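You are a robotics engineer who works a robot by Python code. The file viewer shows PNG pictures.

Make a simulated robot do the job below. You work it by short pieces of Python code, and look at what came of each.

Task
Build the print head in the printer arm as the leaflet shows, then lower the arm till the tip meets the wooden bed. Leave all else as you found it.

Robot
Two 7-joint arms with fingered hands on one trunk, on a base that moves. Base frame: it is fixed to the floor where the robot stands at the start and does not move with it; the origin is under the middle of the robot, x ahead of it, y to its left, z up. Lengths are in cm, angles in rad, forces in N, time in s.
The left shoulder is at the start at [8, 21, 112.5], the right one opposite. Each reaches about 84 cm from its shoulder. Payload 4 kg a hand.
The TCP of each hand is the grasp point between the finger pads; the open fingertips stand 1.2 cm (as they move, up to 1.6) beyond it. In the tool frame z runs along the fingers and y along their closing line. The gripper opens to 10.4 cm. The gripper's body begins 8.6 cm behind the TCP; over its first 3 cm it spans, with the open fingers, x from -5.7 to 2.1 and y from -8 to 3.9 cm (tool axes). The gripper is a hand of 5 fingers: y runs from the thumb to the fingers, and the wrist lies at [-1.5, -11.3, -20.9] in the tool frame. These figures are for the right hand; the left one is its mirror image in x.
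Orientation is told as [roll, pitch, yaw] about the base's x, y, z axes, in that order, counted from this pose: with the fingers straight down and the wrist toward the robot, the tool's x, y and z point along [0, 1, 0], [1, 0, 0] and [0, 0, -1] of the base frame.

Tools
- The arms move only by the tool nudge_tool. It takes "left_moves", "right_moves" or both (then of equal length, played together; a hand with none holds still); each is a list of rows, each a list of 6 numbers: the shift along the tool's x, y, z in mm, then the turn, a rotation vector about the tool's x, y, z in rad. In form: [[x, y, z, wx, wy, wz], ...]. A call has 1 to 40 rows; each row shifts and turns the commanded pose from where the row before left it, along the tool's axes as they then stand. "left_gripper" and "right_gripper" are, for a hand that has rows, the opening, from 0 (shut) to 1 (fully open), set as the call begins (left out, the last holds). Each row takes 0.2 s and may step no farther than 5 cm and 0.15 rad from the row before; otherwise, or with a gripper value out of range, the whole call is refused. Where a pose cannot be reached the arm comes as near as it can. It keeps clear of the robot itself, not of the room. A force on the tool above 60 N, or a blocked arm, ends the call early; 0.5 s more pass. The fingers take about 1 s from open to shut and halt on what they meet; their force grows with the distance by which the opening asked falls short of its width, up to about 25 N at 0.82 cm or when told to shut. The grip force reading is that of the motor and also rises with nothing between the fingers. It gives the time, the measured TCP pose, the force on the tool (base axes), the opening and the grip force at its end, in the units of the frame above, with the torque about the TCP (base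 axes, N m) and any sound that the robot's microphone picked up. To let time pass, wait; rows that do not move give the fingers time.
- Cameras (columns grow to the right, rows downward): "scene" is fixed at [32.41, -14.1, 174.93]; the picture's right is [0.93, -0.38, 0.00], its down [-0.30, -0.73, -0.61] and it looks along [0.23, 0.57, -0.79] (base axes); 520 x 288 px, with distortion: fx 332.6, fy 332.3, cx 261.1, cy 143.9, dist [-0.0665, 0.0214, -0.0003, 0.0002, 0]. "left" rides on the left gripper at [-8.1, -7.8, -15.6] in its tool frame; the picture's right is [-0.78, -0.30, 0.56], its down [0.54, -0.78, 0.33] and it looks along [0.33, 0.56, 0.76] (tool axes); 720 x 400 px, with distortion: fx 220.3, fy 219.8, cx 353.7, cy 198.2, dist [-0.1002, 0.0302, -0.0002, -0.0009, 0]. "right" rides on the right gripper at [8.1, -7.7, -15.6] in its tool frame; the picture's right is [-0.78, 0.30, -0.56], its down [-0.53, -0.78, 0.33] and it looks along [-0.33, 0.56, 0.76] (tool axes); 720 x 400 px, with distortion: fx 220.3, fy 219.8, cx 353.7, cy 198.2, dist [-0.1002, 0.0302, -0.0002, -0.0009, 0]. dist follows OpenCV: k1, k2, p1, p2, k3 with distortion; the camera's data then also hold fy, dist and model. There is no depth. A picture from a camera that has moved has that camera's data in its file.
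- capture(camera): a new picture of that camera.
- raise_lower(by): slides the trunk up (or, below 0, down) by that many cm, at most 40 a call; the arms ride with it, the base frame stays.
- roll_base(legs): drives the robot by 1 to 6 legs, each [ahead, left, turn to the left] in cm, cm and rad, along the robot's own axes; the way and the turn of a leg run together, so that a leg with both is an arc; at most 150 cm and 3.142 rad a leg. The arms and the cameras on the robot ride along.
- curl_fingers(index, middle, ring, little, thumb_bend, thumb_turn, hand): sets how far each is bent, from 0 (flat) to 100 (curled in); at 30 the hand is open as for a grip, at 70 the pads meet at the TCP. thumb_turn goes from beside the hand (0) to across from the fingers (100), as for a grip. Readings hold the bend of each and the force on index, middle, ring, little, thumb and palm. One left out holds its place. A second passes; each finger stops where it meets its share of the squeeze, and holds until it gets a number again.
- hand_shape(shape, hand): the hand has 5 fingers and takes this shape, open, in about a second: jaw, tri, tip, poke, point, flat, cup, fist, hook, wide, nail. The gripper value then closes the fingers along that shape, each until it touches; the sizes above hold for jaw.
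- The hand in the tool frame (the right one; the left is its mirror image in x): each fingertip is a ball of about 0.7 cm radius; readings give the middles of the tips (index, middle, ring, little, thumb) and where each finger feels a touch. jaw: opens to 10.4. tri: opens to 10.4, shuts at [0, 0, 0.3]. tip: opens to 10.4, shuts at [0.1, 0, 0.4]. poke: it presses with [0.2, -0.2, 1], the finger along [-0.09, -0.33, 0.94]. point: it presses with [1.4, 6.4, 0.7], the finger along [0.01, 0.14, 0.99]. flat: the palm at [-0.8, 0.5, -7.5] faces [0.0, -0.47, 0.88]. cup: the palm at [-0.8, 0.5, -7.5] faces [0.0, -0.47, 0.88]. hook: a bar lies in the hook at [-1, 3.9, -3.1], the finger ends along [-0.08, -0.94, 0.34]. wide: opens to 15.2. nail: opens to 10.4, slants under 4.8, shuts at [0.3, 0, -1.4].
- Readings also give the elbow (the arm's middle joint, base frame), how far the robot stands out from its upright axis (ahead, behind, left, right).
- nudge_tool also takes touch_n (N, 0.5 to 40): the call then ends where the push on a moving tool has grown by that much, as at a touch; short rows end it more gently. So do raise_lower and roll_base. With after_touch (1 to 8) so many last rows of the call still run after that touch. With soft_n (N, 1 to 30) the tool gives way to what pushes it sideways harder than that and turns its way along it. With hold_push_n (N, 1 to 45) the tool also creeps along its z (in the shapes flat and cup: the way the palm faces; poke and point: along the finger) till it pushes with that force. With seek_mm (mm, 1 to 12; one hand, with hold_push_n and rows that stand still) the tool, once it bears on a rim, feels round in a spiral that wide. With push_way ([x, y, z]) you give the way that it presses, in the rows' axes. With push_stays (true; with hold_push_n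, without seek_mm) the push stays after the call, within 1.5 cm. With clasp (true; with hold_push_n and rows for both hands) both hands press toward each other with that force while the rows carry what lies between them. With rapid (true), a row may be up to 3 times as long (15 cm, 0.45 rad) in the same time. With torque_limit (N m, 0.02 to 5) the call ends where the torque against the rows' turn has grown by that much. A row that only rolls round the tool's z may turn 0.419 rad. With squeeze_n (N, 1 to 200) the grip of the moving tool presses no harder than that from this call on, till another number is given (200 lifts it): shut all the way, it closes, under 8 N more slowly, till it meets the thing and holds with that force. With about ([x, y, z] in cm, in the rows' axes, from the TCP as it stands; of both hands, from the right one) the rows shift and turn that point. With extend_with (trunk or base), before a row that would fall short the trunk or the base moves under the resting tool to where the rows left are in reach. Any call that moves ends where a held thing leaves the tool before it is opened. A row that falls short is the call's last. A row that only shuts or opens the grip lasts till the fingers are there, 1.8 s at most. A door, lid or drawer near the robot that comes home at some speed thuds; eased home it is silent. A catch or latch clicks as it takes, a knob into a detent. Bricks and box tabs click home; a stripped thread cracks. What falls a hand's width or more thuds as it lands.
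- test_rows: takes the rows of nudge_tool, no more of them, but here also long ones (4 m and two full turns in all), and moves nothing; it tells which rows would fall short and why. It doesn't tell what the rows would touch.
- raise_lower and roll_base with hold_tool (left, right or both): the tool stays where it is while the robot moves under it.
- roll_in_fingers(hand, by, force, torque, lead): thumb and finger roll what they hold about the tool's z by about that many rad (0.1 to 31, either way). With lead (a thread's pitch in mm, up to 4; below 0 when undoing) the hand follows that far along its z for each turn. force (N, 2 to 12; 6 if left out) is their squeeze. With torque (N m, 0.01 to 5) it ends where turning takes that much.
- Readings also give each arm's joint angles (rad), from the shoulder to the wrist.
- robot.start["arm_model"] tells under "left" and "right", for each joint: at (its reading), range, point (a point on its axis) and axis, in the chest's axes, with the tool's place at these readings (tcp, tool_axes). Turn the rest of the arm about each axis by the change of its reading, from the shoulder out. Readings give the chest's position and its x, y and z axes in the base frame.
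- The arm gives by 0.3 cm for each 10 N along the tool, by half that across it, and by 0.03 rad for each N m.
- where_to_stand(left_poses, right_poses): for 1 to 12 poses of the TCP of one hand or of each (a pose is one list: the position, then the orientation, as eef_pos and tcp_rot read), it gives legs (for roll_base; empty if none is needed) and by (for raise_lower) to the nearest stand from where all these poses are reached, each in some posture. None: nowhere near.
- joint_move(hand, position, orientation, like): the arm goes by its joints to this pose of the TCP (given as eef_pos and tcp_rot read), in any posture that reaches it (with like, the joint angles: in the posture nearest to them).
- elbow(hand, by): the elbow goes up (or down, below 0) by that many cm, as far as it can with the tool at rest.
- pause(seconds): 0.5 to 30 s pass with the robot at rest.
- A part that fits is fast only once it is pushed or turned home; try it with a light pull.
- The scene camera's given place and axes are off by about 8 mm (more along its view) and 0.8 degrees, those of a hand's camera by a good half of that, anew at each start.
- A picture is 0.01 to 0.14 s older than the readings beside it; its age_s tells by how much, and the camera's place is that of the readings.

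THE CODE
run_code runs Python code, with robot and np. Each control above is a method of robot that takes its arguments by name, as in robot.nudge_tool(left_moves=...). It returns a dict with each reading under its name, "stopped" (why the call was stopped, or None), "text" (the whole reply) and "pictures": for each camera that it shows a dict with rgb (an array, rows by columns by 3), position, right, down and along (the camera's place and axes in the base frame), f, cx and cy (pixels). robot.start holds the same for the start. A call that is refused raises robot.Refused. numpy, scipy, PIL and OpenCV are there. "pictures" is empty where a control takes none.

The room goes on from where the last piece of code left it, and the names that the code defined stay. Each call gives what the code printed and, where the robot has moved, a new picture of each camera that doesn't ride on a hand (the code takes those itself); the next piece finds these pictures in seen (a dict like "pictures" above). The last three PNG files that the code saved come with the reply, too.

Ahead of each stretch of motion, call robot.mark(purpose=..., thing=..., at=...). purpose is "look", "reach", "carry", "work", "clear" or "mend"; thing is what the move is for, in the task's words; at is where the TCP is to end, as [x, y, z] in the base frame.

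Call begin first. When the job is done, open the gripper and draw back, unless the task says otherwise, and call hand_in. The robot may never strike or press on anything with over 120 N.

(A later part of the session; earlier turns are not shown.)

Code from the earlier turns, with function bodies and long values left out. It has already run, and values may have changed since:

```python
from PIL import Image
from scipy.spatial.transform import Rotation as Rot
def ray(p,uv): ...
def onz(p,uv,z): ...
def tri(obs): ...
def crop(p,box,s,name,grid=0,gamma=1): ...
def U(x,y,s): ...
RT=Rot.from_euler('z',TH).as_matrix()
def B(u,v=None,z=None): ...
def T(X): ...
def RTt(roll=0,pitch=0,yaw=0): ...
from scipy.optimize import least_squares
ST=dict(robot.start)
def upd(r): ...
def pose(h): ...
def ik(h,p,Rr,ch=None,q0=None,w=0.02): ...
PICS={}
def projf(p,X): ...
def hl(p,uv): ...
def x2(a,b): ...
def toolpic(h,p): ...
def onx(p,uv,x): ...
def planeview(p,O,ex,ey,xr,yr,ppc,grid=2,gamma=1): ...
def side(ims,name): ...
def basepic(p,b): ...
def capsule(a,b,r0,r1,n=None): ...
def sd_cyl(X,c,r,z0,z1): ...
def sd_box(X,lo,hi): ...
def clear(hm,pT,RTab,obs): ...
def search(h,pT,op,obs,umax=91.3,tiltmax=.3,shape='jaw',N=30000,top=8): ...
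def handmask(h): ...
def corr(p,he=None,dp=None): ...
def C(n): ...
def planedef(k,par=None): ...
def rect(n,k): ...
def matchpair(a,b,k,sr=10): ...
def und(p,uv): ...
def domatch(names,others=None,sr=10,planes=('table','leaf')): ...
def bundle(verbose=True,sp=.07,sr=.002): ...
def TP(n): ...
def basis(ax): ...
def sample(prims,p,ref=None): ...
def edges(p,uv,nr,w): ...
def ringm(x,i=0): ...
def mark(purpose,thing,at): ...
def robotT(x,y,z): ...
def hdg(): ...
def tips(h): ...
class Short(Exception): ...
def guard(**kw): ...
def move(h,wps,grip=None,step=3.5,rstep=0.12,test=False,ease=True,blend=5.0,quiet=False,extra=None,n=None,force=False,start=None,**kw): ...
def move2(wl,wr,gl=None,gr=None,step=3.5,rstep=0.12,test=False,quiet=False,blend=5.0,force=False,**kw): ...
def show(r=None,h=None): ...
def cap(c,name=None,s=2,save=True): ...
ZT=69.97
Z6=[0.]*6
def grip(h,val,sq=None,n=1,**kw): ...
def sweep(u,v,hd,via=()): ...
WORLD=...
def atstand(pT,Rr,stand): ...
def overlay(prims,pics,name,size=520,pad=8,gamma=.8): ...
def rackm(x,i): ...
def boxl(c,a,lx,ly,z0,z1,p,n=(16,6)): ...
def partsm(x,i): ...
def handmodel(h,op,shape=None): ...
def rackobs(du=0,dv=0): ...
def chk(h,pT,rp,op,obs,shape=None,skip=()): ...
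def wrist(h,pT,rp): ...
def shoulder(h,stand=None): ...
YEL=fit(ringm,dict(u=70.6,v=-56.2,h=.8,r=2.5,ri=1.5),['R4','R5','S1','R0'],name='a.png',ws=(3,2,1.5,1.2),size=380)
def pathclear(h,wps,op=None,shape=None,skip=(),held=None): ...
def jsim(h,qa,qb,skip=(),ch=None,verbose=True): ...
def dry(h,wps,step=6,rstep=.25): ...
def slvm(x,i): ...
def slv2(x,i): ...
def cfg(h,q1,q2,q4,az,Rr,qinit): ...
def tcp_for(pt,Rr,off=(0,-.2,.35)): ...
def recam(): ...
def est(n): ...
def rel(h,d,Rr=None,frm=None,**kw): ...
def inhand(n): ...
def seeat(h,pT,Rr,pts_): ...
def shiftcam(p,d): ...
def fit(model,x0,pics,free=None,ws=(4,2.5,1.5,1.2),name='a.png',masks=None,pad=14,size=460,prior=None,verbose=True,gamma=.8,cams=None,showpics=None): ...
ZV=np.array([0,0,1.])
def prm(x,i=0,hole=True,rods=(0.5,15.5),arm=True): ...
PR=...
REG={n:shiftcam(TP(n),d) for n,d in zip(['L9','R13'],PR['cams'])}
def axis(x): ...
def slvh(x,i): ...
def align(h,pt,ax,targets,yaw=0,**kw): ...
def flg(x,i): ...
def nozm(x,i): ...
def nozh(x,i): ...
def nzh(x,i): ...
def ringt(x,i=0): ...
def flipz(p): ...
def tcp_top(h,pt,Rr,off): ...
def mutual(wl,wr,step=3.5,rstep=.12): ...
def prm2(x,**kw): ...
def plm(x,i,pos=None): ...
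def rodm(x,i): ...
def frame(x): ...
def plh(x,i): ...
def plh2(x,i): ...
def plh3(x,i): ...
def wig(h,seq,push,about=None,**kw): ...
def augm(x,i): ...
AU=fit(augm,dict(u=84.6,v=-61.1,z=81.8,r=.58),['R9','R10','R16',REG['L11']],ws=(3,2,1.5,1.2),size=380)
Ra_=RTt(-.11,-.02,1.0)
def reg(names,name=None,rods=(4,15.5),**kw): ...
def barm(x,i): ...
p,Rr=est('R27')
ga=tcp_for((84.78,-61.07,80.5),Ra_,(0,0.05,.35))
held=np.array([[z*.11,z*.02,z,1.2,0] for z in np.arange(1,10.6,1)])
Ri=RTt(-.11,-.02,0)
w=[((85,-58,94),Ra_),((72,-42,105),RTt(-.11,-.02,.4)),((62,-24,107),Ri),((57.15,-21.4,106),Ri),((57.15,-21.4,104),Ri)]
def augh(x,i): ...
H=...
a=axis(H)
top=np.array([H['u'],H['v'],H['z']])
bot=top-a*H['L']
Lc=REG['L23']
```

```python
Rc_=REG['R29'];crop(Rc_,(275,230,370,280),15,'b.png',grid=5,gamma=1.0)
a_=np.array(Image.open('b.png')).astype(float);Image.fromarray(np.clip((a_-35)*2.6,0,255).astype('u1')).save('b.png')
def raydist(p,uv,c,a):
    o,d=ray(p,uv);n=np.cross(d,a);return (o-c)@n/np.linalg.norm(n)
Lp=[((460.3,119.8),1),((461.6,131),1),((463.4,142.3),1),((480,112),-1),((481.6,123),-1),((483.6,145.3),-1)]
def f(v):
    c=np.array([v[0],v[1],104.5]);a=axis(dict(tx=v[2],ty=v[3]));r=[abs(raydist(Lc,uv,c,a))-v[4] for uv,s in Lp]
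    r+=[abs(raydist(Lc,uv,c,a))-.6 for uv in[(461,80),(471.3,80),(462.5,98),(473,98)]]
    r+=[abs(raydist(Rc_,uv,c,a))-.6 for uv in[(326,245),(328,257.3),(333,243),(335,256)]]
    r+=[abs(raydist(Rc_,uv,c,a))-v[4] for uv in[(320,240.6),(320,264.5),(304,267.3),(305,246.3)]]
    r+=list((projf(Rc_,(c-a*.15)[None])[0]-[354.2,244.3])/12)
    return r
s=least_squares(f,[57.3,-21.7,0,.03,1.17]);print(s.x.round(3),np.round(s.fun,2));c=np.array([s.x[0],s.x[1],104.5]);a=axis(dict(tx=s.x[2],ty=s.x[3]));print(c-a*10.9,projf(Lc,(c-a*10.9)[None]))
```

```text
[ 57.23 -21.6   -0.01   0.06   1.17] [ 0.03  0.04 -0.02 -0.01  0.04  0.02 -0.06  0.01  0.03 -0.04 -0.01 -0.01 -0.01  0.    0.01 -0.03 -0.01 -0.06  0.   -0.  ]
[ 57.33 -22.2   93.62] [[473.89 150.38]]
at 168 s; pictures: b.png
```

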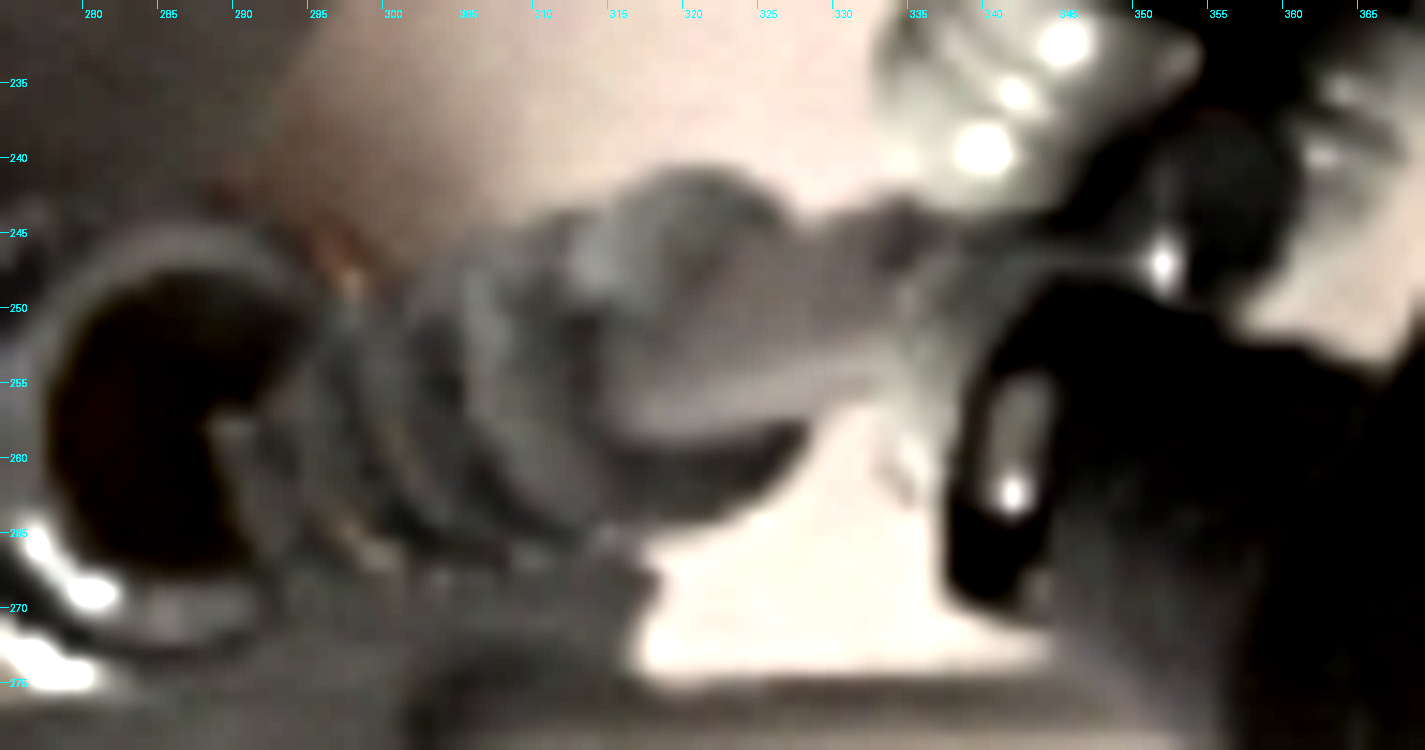

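```python
bot=c-a*11.0;print(projf(Rc_,np.array([bot+[0,0,.2]+1.17*np.array([-.62,.78,0])])))
align('right',bot,a,(57.09,-21.4,92.3),step=.6)
cap('right','R30',save=False);cap('left','L24',save=False);reg(['L24','R30'])
cc=np.array([57.09,-21.4,92.3]);pr=[('side',cc,cc+ZV*5,1.17),('side',cc+ZV*5.5,cc+ZV*9,.6),('circ',cc+ZV*10.85,.6,'far'),('circ',cc+ZV*.2,1.17,'near'),('circ',(57.09,-21.4,91.8),1.65,'near')]
overlay(pr,[REG['L24'],REG['R30']],'a.png',size=750)
```

```text
[[291.2  259.89]]
right [ 56.93 -21.27 102.6 ] rpy [-0.06, -0.009, 0.004] F [ 0.7 -0.3 -1.4] open 0.33 ff [1.4, 11.3, 0.0, 0.0, 10.7, 0.0] q [-0.76, 1.57, 1.16, 1.33, -1.81, -1.4, 0.44] elb [ 20. -34. 112.]
 t 169.0 base [  6.65 -58.58] 1.049 chest z 112.4
   right_touch : [[0.34, 0.25, 0.4], [-0.71, 0.62, 0.43], None, None, [-0.22, -0.35, 0.24]]
 | med 0.21 px
  cam offsets [[0.07, 0.06, 0.07, 3.41, -2.61, 1.48], [0.05, 0.06, -0.02, 0.25, -0.23, -0.05]]
at 169 s; pictures: scene, a.png
```

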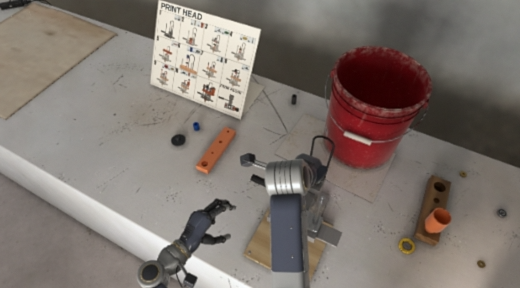

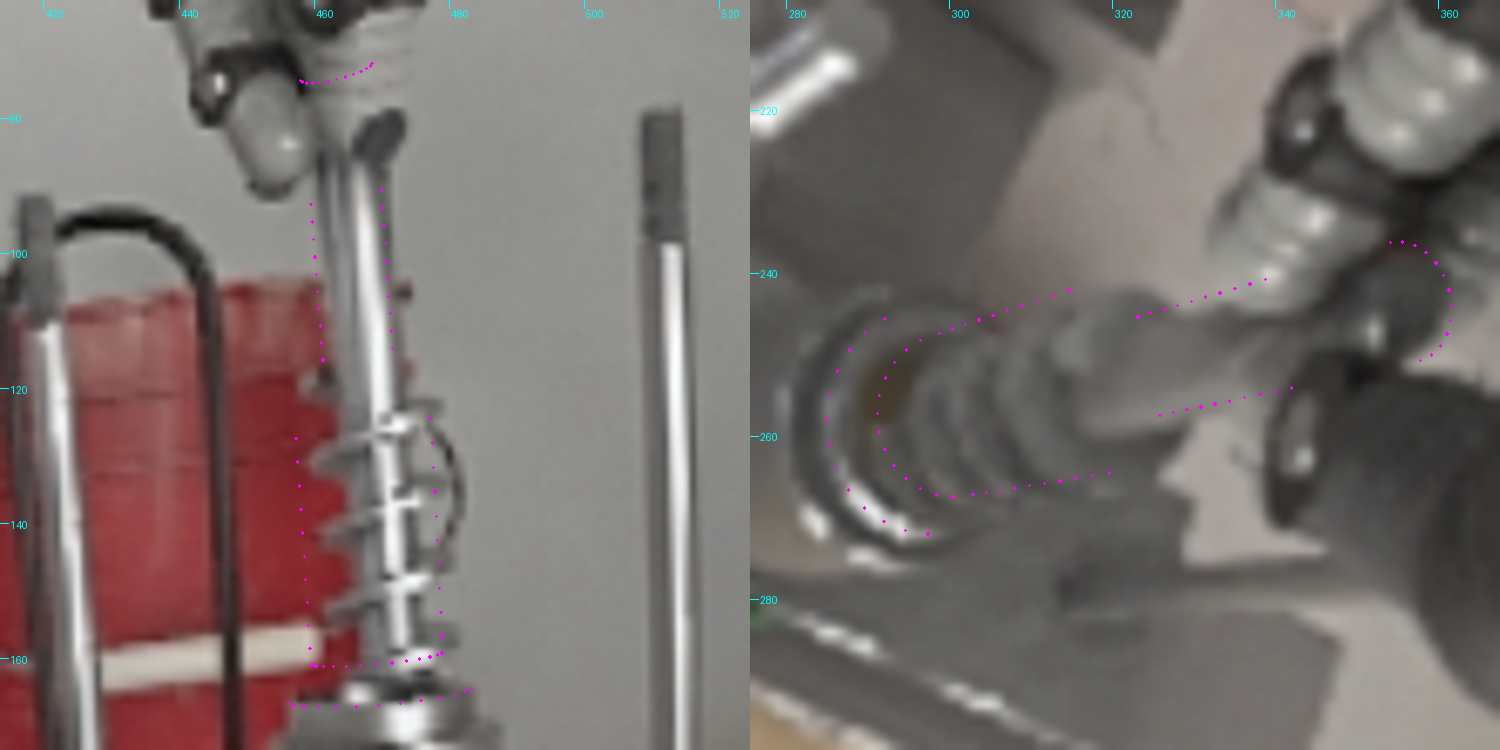

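```python
z0=ST['right_eef_pos'][2]
align('right',(57.07,-21.59,92.05),(0,.012,1),(57.09,-21.4,92.0),n=1,quiet=True)
r=rel('right',[0,0,-7],step=.4,ease=False,touch_n=3.5);print('went down',z0-ST['right_eef_pos'][2])
cap('right','R31',save=False);cap('left','L25',save=False)
side([crop(PICS['L25'],(400,60,540,220),4,'/tmp/x.jpg',gamma=.8,grid=20),crop(PICS['R31'],(270,190,390,310),5.3,'/tmp/x.jpg',gamma=.8,grid=20)],'a.png')
```

```text
STOPPED: stopped in row 18 (right hand): the force on the tool changed by as much as was asked; the commanded pose now lies on the row's line, as far along as the tool got
right [ 56.96 -21.2   96.09] rpy [-0.047, -0.013, 0.005] F [ 0.8  0.1 -0.4] open 0.36 ff [1.7, 10.8, 0.1, 0.1, 10.3, 0.1] q [-0.79, 1.44, 1.23, 1.4, -1.71, -1.31, 0.48] elb [ 20. -34. 108.]
 t 173.5 base [  6.65 -58.58] 1.049 chest z 112.42
   right_touch : [[0.32, 0.22, 0.36], [-0.7, 0.59, 0.43], None, None, [-0.2, -0.44, 0.23]]
   stopped in row 18 (right hand) : the force on the tool changed by as much as was asked; the commanded pose now lies on the row's line, as far along as the tool got
went down 6.509999999999991
at 174 s; pictures: scene, a.png
```

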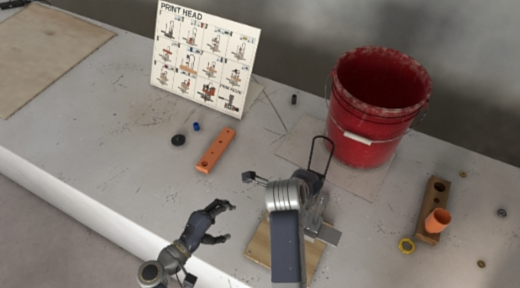

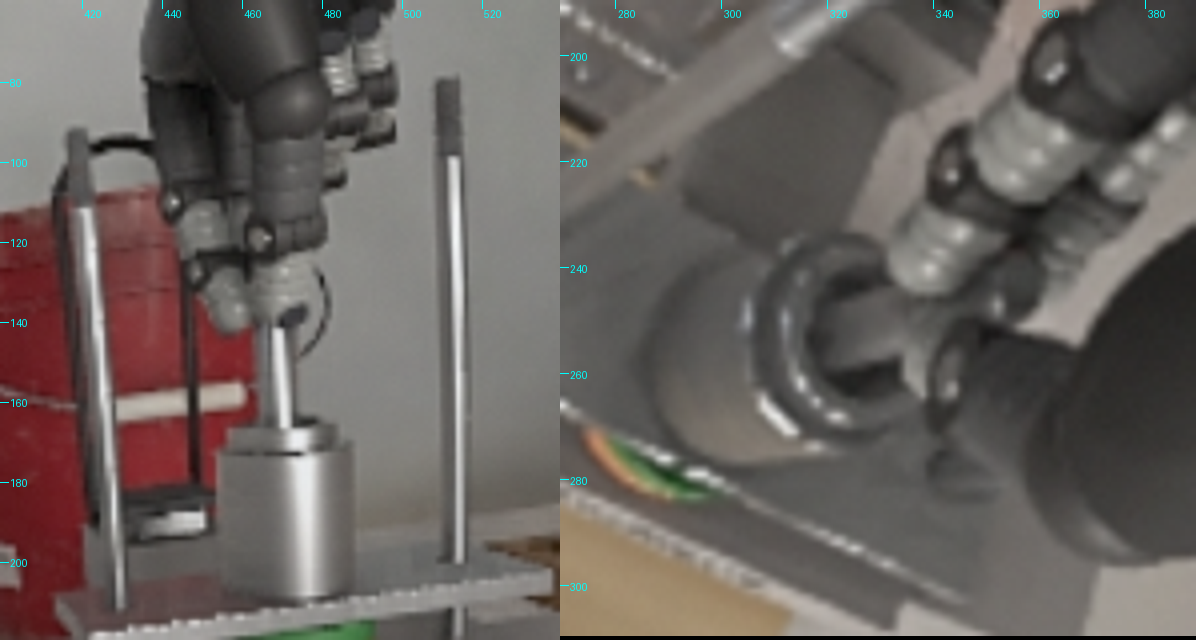

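```python
mark("clear","auger",(57.1,-21.3,104))
grip('right',0.25,n=2)
WORLD['shaft']=('c',(57.1,-21.42),.6,91,96.6)
YEL=fit(ringm,YEL,['R8','R4','R5',REG['L15'],REG['L11']],ws=(2,1.5,1.2),name=None)
for yw in [-1.6,-1.3,-1.0,-.7,0,.3,.6,.9,1.2]:
    Ry=RTt(-.08,-.025,yw);gy=tcp_for((YEL['u'],YEL['v'],70.85),Ry,(0,-.25,.35));print(yw,chk('right',gy,Ry,6.2,WORLD,skip=['table','yel']),ik('right',B(gy),Ry,q0=[.5,1.,1.2,1.4,-.8,-1.3,-.6-yw])[:2])
```

```text
right [ 56.89 -21.14  96.  ] rpy [-0.049, -0.012, 0.004] F [-0.  -0.5  0. ] open 2.82 ff [0.1, 0.0, 0.0, 0.0, 0.0, 0.0] q [-0.8, 1.44, 1.23, 1.4, -1.71, -1.31, 0.48] elb [ 20. -34. 108.]
 t 175.2 base [  6.65 -58.58] 1.049 chest z 112.42
   left_mean force : [-0.03, 0.06, -0.07]
   right_mean force : [-0.03, 0.05, -0.16]
   tips [[0.89, 1.99, 0.27], [-0.85, 2.09, 0.34], [-2.49, -0.67, -5.59], [-3.67, -0.79, -6.31], [-0.03, -2.1, 0.3]]
u 70.69±0.01, v -56.21±0.01, h 0.68±0.01, r 2.46±0.01, ri 1.67±0.01 | med 0.21 px
-1.6 {'rack': 2.6, 'hop': 2.5} (array([ 0.17,  0.8 ,  1.  ,  1.06, -1.31, -1.68,  1.6 ]), np.float64(3.16686205679508e-05))
-1.3 {'rack': 0.9, 'hop': 1.3, 'hop2': 1.9} (array([ 0.05,  0.7 ,  1.04,  1.22, -1.26, -1.54,  1.32]), np.float64(2.9236250226572155e-05))
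-1.0 {'rack': -0.5, 'hop': 0.3, 'hop2': 0.5} (array([-0.07,  0.61,  1.11,  1.38, -1.16, -1.38,  1.04]), np.float64(3.3364675923426944e-05))
-0.7 {'rack': -1.4, 'hop': 0.2, 'hop2': 0.1} (array([-0.2 ,  0.56,  1.26,  1.52, -1.02, -1.21,  0.71]), np.float64(4.363783704833759e-05))
0 {'rack': -0.1, 'hop': 1.1, 'hop2': 1.6} (array([-0.26,  0.74,  1.71,  1.7 , -0.46, -0.94, -0.56]), np.float64(5.314920962820346e-05))
0.3 {'rack': 0.9, 'hop': 0.6, 'hop2': 1.8} (array([-0.14,  0.77,  1.74,  1.7 , -0.24, -1.09, -1.05]), np.float64(5.3748751314855986e-05))
0.6 {'rack': 0.7, 'hop': 0.7, 'hop2': 1.5} (array([ 0.02,  0.83,  1.73,  1.65, -0.17, -1.3 , -1.45]), np.float64(4.556409995034404e-05))
0.9 {'rack': 1.1, 'hop': 1.2, 'hop2': 2.0} (array([ 0.19,  0.9 ,  1.7 ,  1.56, -0.22, -1.49, -1.78]), np.float64(3.4146339393201986e-05))
1.2 {'rack': 1.7, 'hop': 1.5, 'hop2': 2.9} (array([ 0.34,  0.96,  1.66,  1.44, -0.34, -1.65, -2.05]), np.float64(2.350887771123033e-05))
at 175 s; pictures: scene
```

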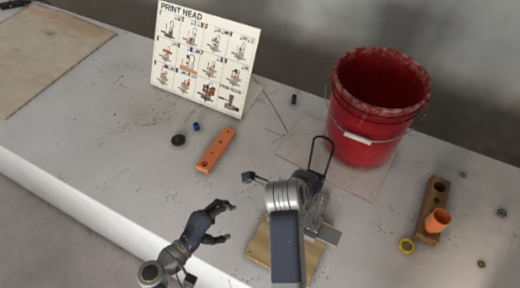

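```python
Ry=RTt(-.065,-.025,1.2);gy=tcp_for((YEL['u'],YEL['v'],70.75),Ry,(0,-.25,.35))
w=[((57,-21.1,104.5),None),((61,-31,106),RTt(-.065,-.02,.3)),((68,-52,90),RTt(-.065,-.02,1.1)),(gy+[0,0,8],Ry),(gy+[0,0,2.0],Ry)]
assert pathclear('right',w,op=6.2)>.3
mark("reach","yellow ring",gy)
move('right',w,grip=.6)
cap('right','R32',save=False)
Y2=fit(ringm,YEL,['R32'],free=['u','v'],ws=(3,2,1.5,1.2),size=450,pad=30)
p,Rr=est('R32');gy=tcp_for((Y2['u'],Y2['v'],70.75),Ry,(0,-.25,.35));d=gy-p;print(d)
rel('right',[d*[1,1,.5]],n=2,quiet=True)
r=rel('right',[0,0,d[2]*.5-.5],step=.2,ease=False,touch_n=2.5);print(tips('right'))
```

```text
clearance (cm, at share of path): {'rodR': (0.9, 0.02), 'shaft': (2.4, 0.02), 'hop': (1.5, 1.0), 'yel': (1.5, 1.0), 'table': (2.0, 1.0)}
right [ 70.76 -55.93  72.75] rpy [-0.062, -0.033, 1.192] F [-0.5 -0.3 -0.1] open 5.94 ff [0.0, 0.0, 0.0, 0.1, 0.1, 0.0] q [0.44, 1.32, 1.99, 1.46, -0.75, -1.52, -2.32] elb [ 52. -44. 106.]
 t 180.1 base [  6.65 -58.58] 1.049 chest z 112.63
u 70.69±0.01, v -56.33±0.01 | med 0.21 px
[-0.02 -0.17 -1.77]
STOPPED: stopped in row 6 (right hand): the force on the tool changed by as much as was asked; the commanded pose now lies on the row's line, as far along as the tool got
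right [ 70.83 -56.17  71.32] rpy [-0.062, -0.031, 1.192] F [-0.1 -0.1 -0.2] open 5.96 ff [0.0, 0.0, 0.0, 0.0, 0.3, 0.1] q [0.46, 1.28, 2.0, 1.42, -0.73, -1.5, -2.33] elb [ 52. -44. 105.]
 t 182.6 base [  6.65 -58.58] 1.049 chest z 112.63
   stopped in row 6 (right hand) : the force on the tool changed by as much as was asked; the commanded pose now lies on the row's line, as far along as the tool got
[[ 71.44 -52.37  70.94]
 [ 73.05 -53.    71.05]
 [ 72.51 -57.82  77.01]
 [ 73.43 -58.37  77.72]
 [ 69.45 -59.8   70.89]]
at 183 s; pictures: scene, a.png
```

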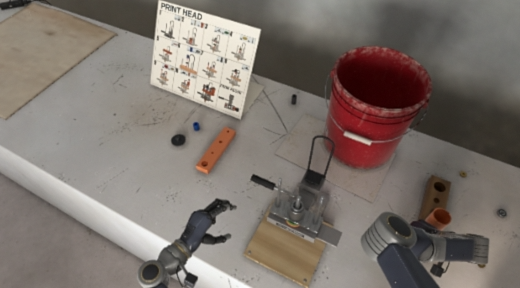

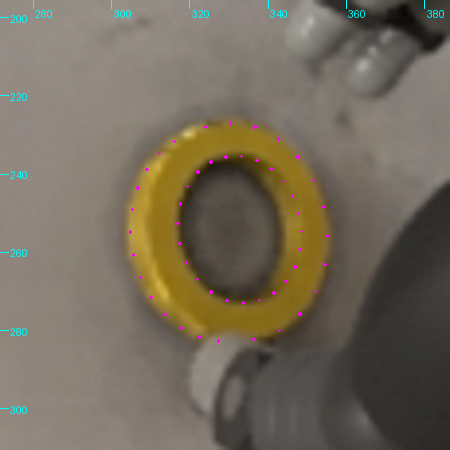

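```python
p0,Ra=pose('right');Ry2=Ra@Rot.from_rotvec(Ra.T@(RT@Rot.from_euler('z',1.192).apply([0,.024,0]))).as_matrix()
mark("carry","yellow ring",(57.3,-21.4,92.3))
move('right',[(T(p0)+[0,0,-.14],Ry2)],grip=0.0,squeeze_n=10,n=1,extra=[Z6]*5);print(ST['right_fingertips'])
cap('right','R33',save=False)
rel('right',[0,0,3],step=.8);print(ST['right_fingertips'])
cap('right','R34',save=False)
side([crop(PICS[n],(290,190,400,310),5,'/tmp/x.jpg',gamma=.8,grid=20) for n in['R33','R34']],'a.png')
```

```text
right [ 70.75 -56.01  71.3 ] rpy [-0.064, -0.005, 1.203] F [-0.2  0.3  2. ] open 4.14 ff [4.9, 4.5, 0.0, 0.0, 9.1, 0.1] q [0.44, 1.28, 1.99, 1.42, -0.74, -1.48, -2.31] elb [ 52. -44. 105.]
 t 184.2 base [  6.65 -58.58] 1.049 chest z 112.64
   left_mean force : [-0.01, -0.21, 0.08]
   right_mean force : [-0.17, 0.02, 0.88]
   right_touch : [[0.65, 2.31, 0.5], [-0.71, 2.31, 0.61], None, None, [0.03, -2.5, 0.45]]
[[0.86, 2.87, 0.37], [-0.9, 2.69, 0.46], [-2.55, -0.68, -6.13], [-3.65, -0.83, -6.61], [0.01, -3.02, 0.27]]
right [ 70.74 -56.14  74.07] rpy [-0.062, -0.007, 1.201] F [-0.5 -0.5  0.4] open 3.32 ff [3.7, 2.5, 0.0, 0.0, 6.6, 0.0] q [0.42, 1.32, 1.94, 1.48, -0.77, -1.54, -2.28] elb [ 52. -44. 106.]
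 t 185.8 base [  6.65 -58.58] 1.049 chest z 112.63
   right_touch : [[0.78, 1.93, 0.38], [-0.66, 1.76, 0.47], None, None, [0.24, -2.76, 1.22]]
[[0.92, 2.39, 0.33], [-0.89, 2.33, 0.33], [-2.45, -0.4, -6.57], [-3.68, -0.46, -7.02], [-0.04, -2.47, 0.32]]
at 186 s; pictures: scene, a.png
```

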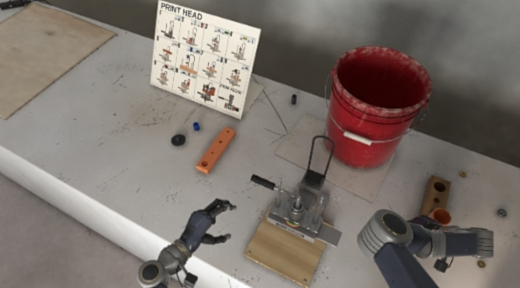

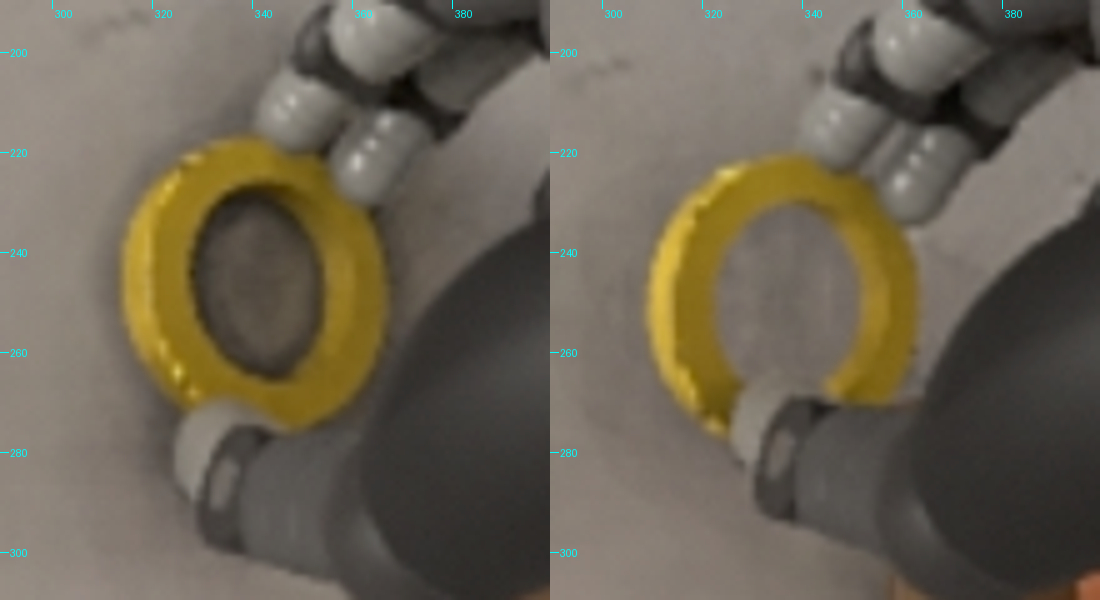

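```python
r=upd(robot.pause(seconds=1.5));show(r,'right');print(ST['right_fingertips'])
cap('right','R35',save=False)
def ringt2(x,i=0):
    a=axis(x);c=np.array([x['u'],x['v'],x['z']]);return [('circ',c,x['ri'],(-1.3,.4),a),('circ',c-a*x['h'],x['ri'],(2.6,4.4),a),('circ',c,x['r'],(2.2,3.9),a),('circ',c-a*x['h'],x['r'],(-1.3,.7),a),('circ',c,x['ri'],(2.3,4.6),a)]
for n in['R34','R35']: YH=fit(ringt2,dict(u=0,v=.5,z=-.75,tx=-.06,ty=.15,r=2.46,ri=1.67,h=.7),[flipz(inhand(n))],free=['u','v','z','tx','ty'],ws=(3,2,1.5,1.2),name='b.png',size=600)
cap('left','L26',save=False);crop(PICS['L26'],(560,140,680,270),6,'a.png',gamma=.8)
```

```text
right [ 70.75 -56.16  74.05] rpy [-0.062, -0.007, 1.201] F [-0.5 -0.1  0.1] open 3.32 ff [3.5, 2.5, 0.0, 0.1, 6.6, 0.0] q [0.42, 1.32, 1.94, 1.48, -0.77, -1.54, -2.28] elb [ 52. -43. 106.]
 t 187.3 base [  6.65 -58.58] 1.049 chest z 112.63
   left_mean force : [0.04, -0.2, -0.04]
   right_mean force : [0.2, -0.15, -0.25]
   right_touch : [[0.84, 1.88, 0.47], [-0.7, 1.8, 0.47], None, None, [0.29, -2.74, 1.17]]
[[0.92, 2.39, 0.33], [-0.89, 2.33, 0.33], [-2.45, -0.4, -6.57], [-3.68, -0.46, -7.02], [-0.04, -2.47, 0.32]]
u 0.36±0.04, v 0.48±0.04, z -0.67±0.10, tx -0.061±0.015, ty 0.147±0.015 | med 0.18 px
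u 0.37±0.04, v 0.48±0.04, z -0.65±0.11, tx -0.055±0.015, ty 0.120±0.019 | med 0.22 px
at 187 s; pictures: scene, b.png, a.png
```

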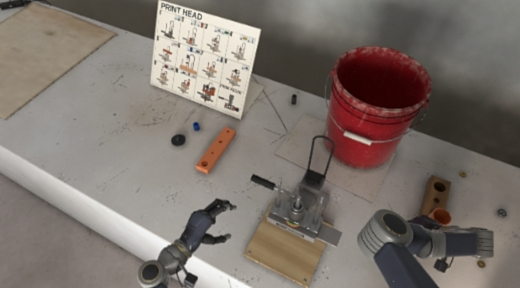

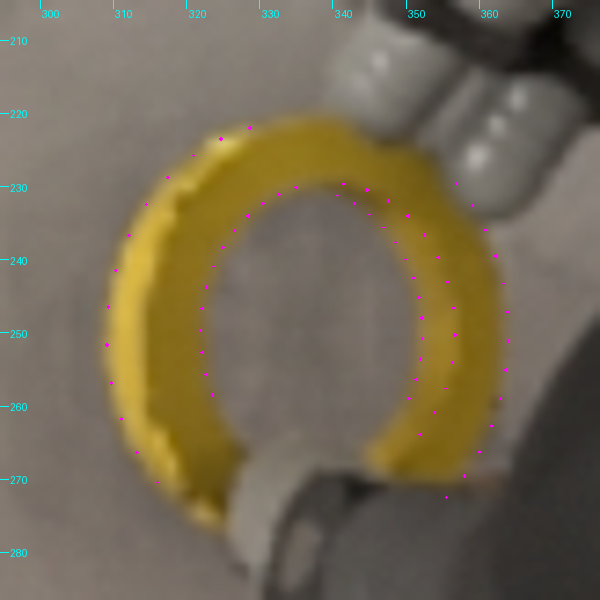

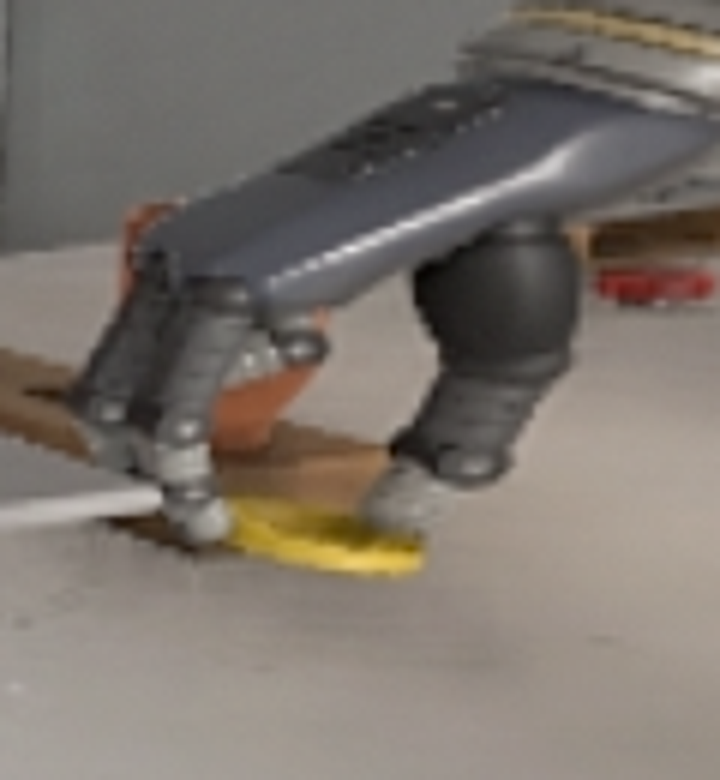

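```python
WORLD.pop('yel')
Ri=RTt(-.08,.125,0);off=np.array([.37,-.48,.66])
print(chk('right',tcp_top('right',(57.09,-21.4,91.8),Ri,off),Ri,3.4,WORLD))
pt=tcp_top('right',(57.09,-21.4,98.3),Ri,off);print(pt)
held=np.array([[.37+2.1*np.cos(t),-.48+2.1*np.sin(t),1.0,.5,0] for t in np.arange(0,6.2,.5)])
w=[((68,-53,84),RTt(-.07,.06,1.1)),((60,-41,101),RTt(-.08,.125,.4)),((57.5,-31,105.5),Ri),(pt+[0,0,6],Ri),(pt,Ri)]
assert pathclear('right',w,held=held)>.4
move('right',w,step=2.5,rstep=.09)
cap('right','R36',save=False);cap('left','L27',save=False);reg(['L27','R36'])
side([crop(PICS['L27'],(400,60,540,220),4,'/tmp/x.jpg',gamma=.8,grid=20),crop(PICS['R36'],(270,190,390,310),5.3,'/tmp/x.jpg',gamma=.8,grid=20)],'a.png')
```

```text
{'rodR': 0.9, 'barrel': -0.1, 'shaft': 0.6}
[ 57.65 -21.72  98.92]
clearance (cm, at share of path): {'hop': (2.4, 0.02), 'rodR': (1.6, 1.0), 'shaft': (1.3, 1.0)}
right [ 57.73 -21.46  98.92] rpy [-0.079, 0.124, -0.005] F [-1.2  0.6  0. ] open 3.26 ff [3.8, 2.5, 0.1, 0.0, 6.2, 0.1] q [-0.67, 1.56, 1.23, 1.27, -1.74, -1.45, 0.41] elb [ 23. -33. 112.]
 t 193.5 base [  6.65 -58.58] 1.049 chest z 112.53
   right_touch : [[0.67, 1.94, 0.47], [-0.72, 1.88, 0.57], None, None, [0.27, -2.76, 1.25]]
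 | med 0.22 px
  cam offsets [[0.09, 0.02, 0.08, 1.68, -2.94, 1.11], [-0.01, -0.02, -0.04, -0.15, 0.58, -1.22]]
at 194 s; pictures: scene, a.png
```

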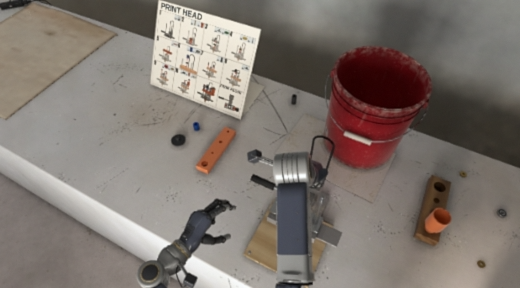

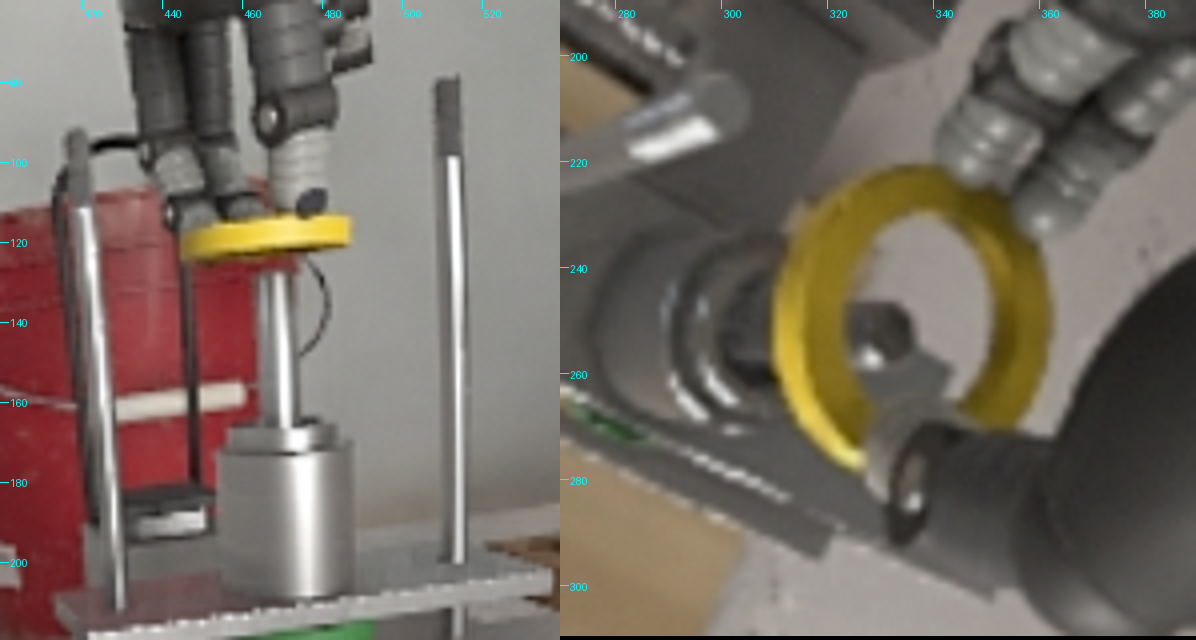

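```python
def yelh(x,i):
    a=axis(x);c=np.array([x['u'],x['v'],x['z']])
    if i==0: return [('circ',c-a*x['h'],x['r'],'near',a),('circ',c,x['r'],(-1.35,0),a),('side',c-a*x['h'],c,x['r'])]
    return ringt2(x)
Y=fit(yelh,dict(u=57.15,v=-21.15,z=98.3,tx=0,ty=0,r=2.46,ri=1.67,h=.72),[REG['L27'],REG['R36']],free=['u','v','z','tx','ty'],ws=(3,2,1.5,1.2),size=450,name='b.png')
align('right',(Y['u'],Y['v'],Y['z']),(Y['tx']*.5,Y['ty']*.5,1),[(57.09,-21.41,97.5),(57.09,-21.41,93.1)],step=1.0,touch_n=3)
cap('right','R37',save=False);cap('left','L28',save=False);reg(['L28','R37'])
Y=fit(yelh,{**Y,'u':57.09,'v':-21.41,'z':93.1},[REG['L28'],REG['R37']],free=['u','v','z','tx','ty'],ws=(3,2,1.5,1.2),size=550)
```

```text
u 57.31±0.02, v -21.29±0.01, z 97.98±0.02, tx -0.021±0.010, ty -0.047±0.006 | med 0.22 px
right [ 57.52 -21.67  94.03] rpy [-0.111, 0.133, -0.008] F [-0.1 -0.6 -0.1] open 3.26 ff [3.8, 2.5, 0.0, 0.1, 6.1, 0.1] q [-0.69, 1.48, 1.3, 1.28, -1.72, -1.39, 0.44] elb [ 22. -33. 109.]
 t 195.9 base [  6.65 -58.58] 1.049 chest z 112.53
   right_touch : [[0.73, 1.92, 0.47], [-0.7, 1.91, 0.57], None, None, [0.3, -2.84, 1.24]]
 | med 0.23 px
  cam offsets [[0.09, 0.01, 0.08, 1.82, -2.95, 1.14], [0.08, 0.07, -0.08, -0.86, -1.1, 1.25]]
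u 56.99±0.02, v -21.51±0.01, z 93.33±0.02, tx -0.040±0.011, ty -0.041±0.007 | med 0.28 px
at 196 s; pictures: scene, b.png, a.png
```

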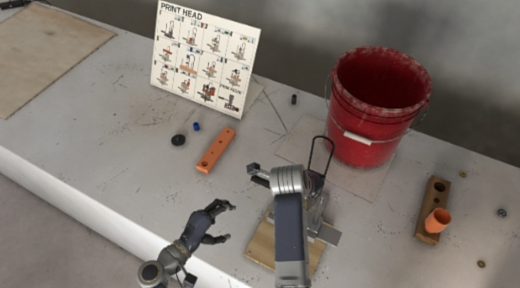

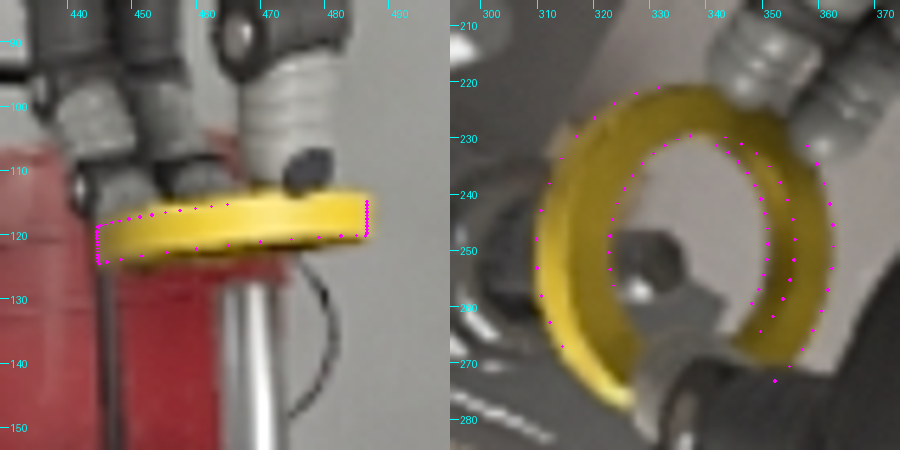

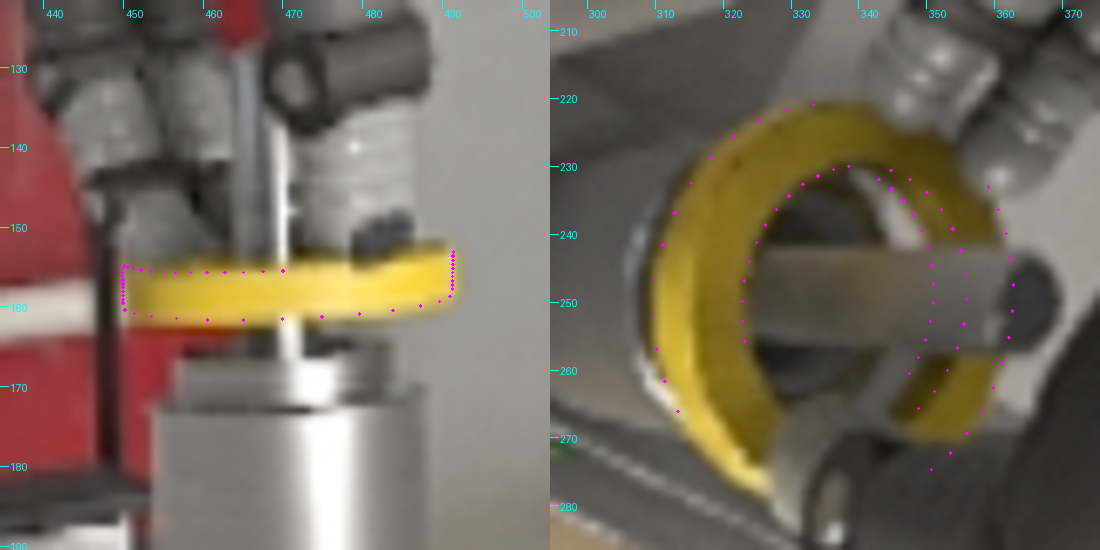

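```python
z0=ST['right_eef_pos'][2]
rel('right',[.08,.1,-.3],n=1,quiet=True)
r=rel('right',[0,0,-1.6],step=.2,ease=False,touch_n=2.5);print('went down',z0-ST['right_eef_pos'][2])
cap('right','R38',save=False);cap('left','L29',save=False)
side([crop(PICS['L29'],(435,130,505,200),8,'/tmp/x.jpg',gamma=.8,grid=10),crop(PICS['R38'],(295,210,375,290),7,'/tmp/x.jpg',gamma=.8,grid=20)],'a.png')
```

```text
STOPPED: stopped in row 7 (right hand): the force on the tool changed by as much as was asked; the commanded pose now lies on the row's line, as far along as the tool got
right [ 57.67 -21.6   92.74] rpy [-0.11, 0.132, -0.009] F [-0.6 -0.   0.9] open 3.33 ff [3.7, 3.4, 0.0, 0.0, 7.6, 0.1] q [-0.69, 1.45, 1.31, 1.28, -1.7, -1.37, 0.45] elb [ 22. -33. 108.]
 t 198.5 base [  6.65 -58.58] 1.049 chest z 112.53
   right_touch : [[0.7, 1.86, 0.55], [-0.66, 1.8, 0.54], None, None, [0.24, -2.75, 1.18]]
   stopped in row 7 (right hand) : the force on the tool changed by as much as was asked; the commanded pose now lies on the row's line, as far along as the tool got
went down 1.2900000000000063
at 198 s; pictures: scene, a.png
```

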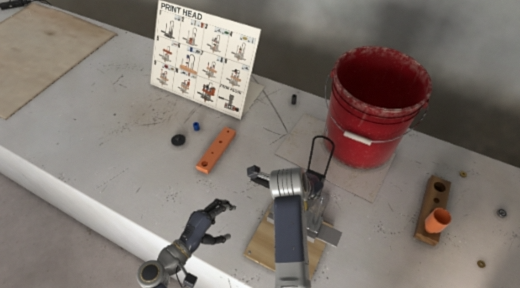

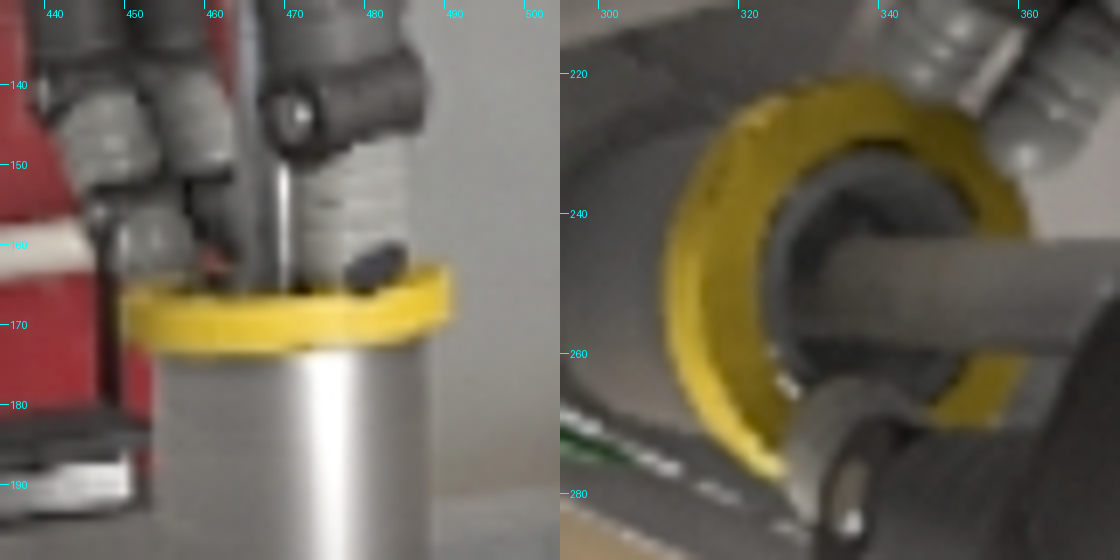

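```python
mark("clear","yellow ring",(57.5,-21.4,104.5))
rel('right',[[0,0,.1],[0,0,.15]],grip=0.58,n=2,extra=[Z6]*2,quiet=True)
rel('right',[[0,.1,3],[0,.1,7]],quiet=True)
cap('right','R39',save=False);cap('left','L30',save=False);reg(['L30','R39'])
WORLD['yel']=('c',(57.09,-21.41),2.46,91,91.85)
def yl(x,i):
    c=np.array([x['u'],x['v'],x['z']]);return [('circ',c,2.46,'far'),('circ',c-ZV*x['h'],2.46,'near')]+([('circ',c,1.65,(-1.5,1.5))] if i else [])
fit(yl,dict(u=57.09,v=-21.41,z=91.85,h=.8),[REG['L30'],REG['R39']],ws=(2,1.5,1.2),size=380,name='c.png')
print(tri([(TP('R9'),U(724,738,2)),(TP('R8'),U(611,612,2)),(TP('R5'),U(741,701,2)),(TP('S1'),U(1505,638,3))]))
BR=fit(ringm,dict(u=97.8,v=-83.9,h=.8,r=1.4,ri=.6),['R9','R8','R5','R10'],ws=(2.5,2,1.5,1.2),size=380)
bn=['L2','L3','R1','L1'];bpos=[TP(n)['position'] for n in bn]
print([onz(TP('L2'),U(*q,2),72.4).round(2) for q in[(891,336),(936,397),(990,470),(1052,557)]])
def barM(x,i):
    a=x['a'];f=np.array([np.cos(a),np.sin(a),0]);c=np.array([x['u'],x['v'],ZT+x['t']])
    return boxl(c+f*(x['e1']-x['e2'])/2,a,(x['e1']+x['e2'])/2,x['ly'],ZT,ZT+x['t'],bpos[i],(16,6))+[('circ',c+s*5.8*f,x['rh'],'full') for s in(-1,1)]+[('circ',c,x['rc'],'full'),('circ',c-f*x['dh'],x['rb'],'full')]
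p0=onz(TP('L2'),U(936,397,2),72.4);p1=onz(TP('L2'),U(1052,557,2),72.4)
BAR=fit(barM,dict(u=p0[0],v=p0[1],a=np.arctan2(*(p0-p1)[1::-1]),t=2.4,e1=7.6,e2=14,ly=2.7,rh=.45,rc=.65,dh=11.3,rb=1.5),bn,ws=(3,2,1.5,1.2),size=390,name='b.png',pad=5)
```

```text
| med 0.22 px
  cam offsets [[0.08, 0.01, 0.08, 1.83, -3.11, 1.25], [-0.04, 0.03, -0.07, -0.38, 1.23, -0.3]]
u 57.04±0.02, v -21.36±0.02, z 91.83±0.03, h 0.72±0.03 | med 0.22 px
(array([ 97.33, -83.77,  70.68]), array([0.05, 0.08, 0.11, 0.06]))
u 97.26±0.03, v -83.80±0.02, h 1.04±0.04, r 1.37±0.02, ri 0.92±0.01 | med 0.20 px
[array([83.87, 18.51, 72.4 ]), array([78.  , 18.51, 72.4 ]), array([72.21, 18.44, 72.4 ]), array([66.61, 18.41, 72.4 ])]
u 78.05±0.01, v 18.51±0.00, a 0.011±0.001, t 2.39±0.01, e1 7.50±0.02, e2 13.52±0.02, ly 2.49±0.01, rh 0.41±0.01, rc 0.62±0.01, dh 11.37±0.02, rb 1.20±0.01 | med 0.19 px
at 202 s; pictures: scene, c.png, a.png, b.png
```

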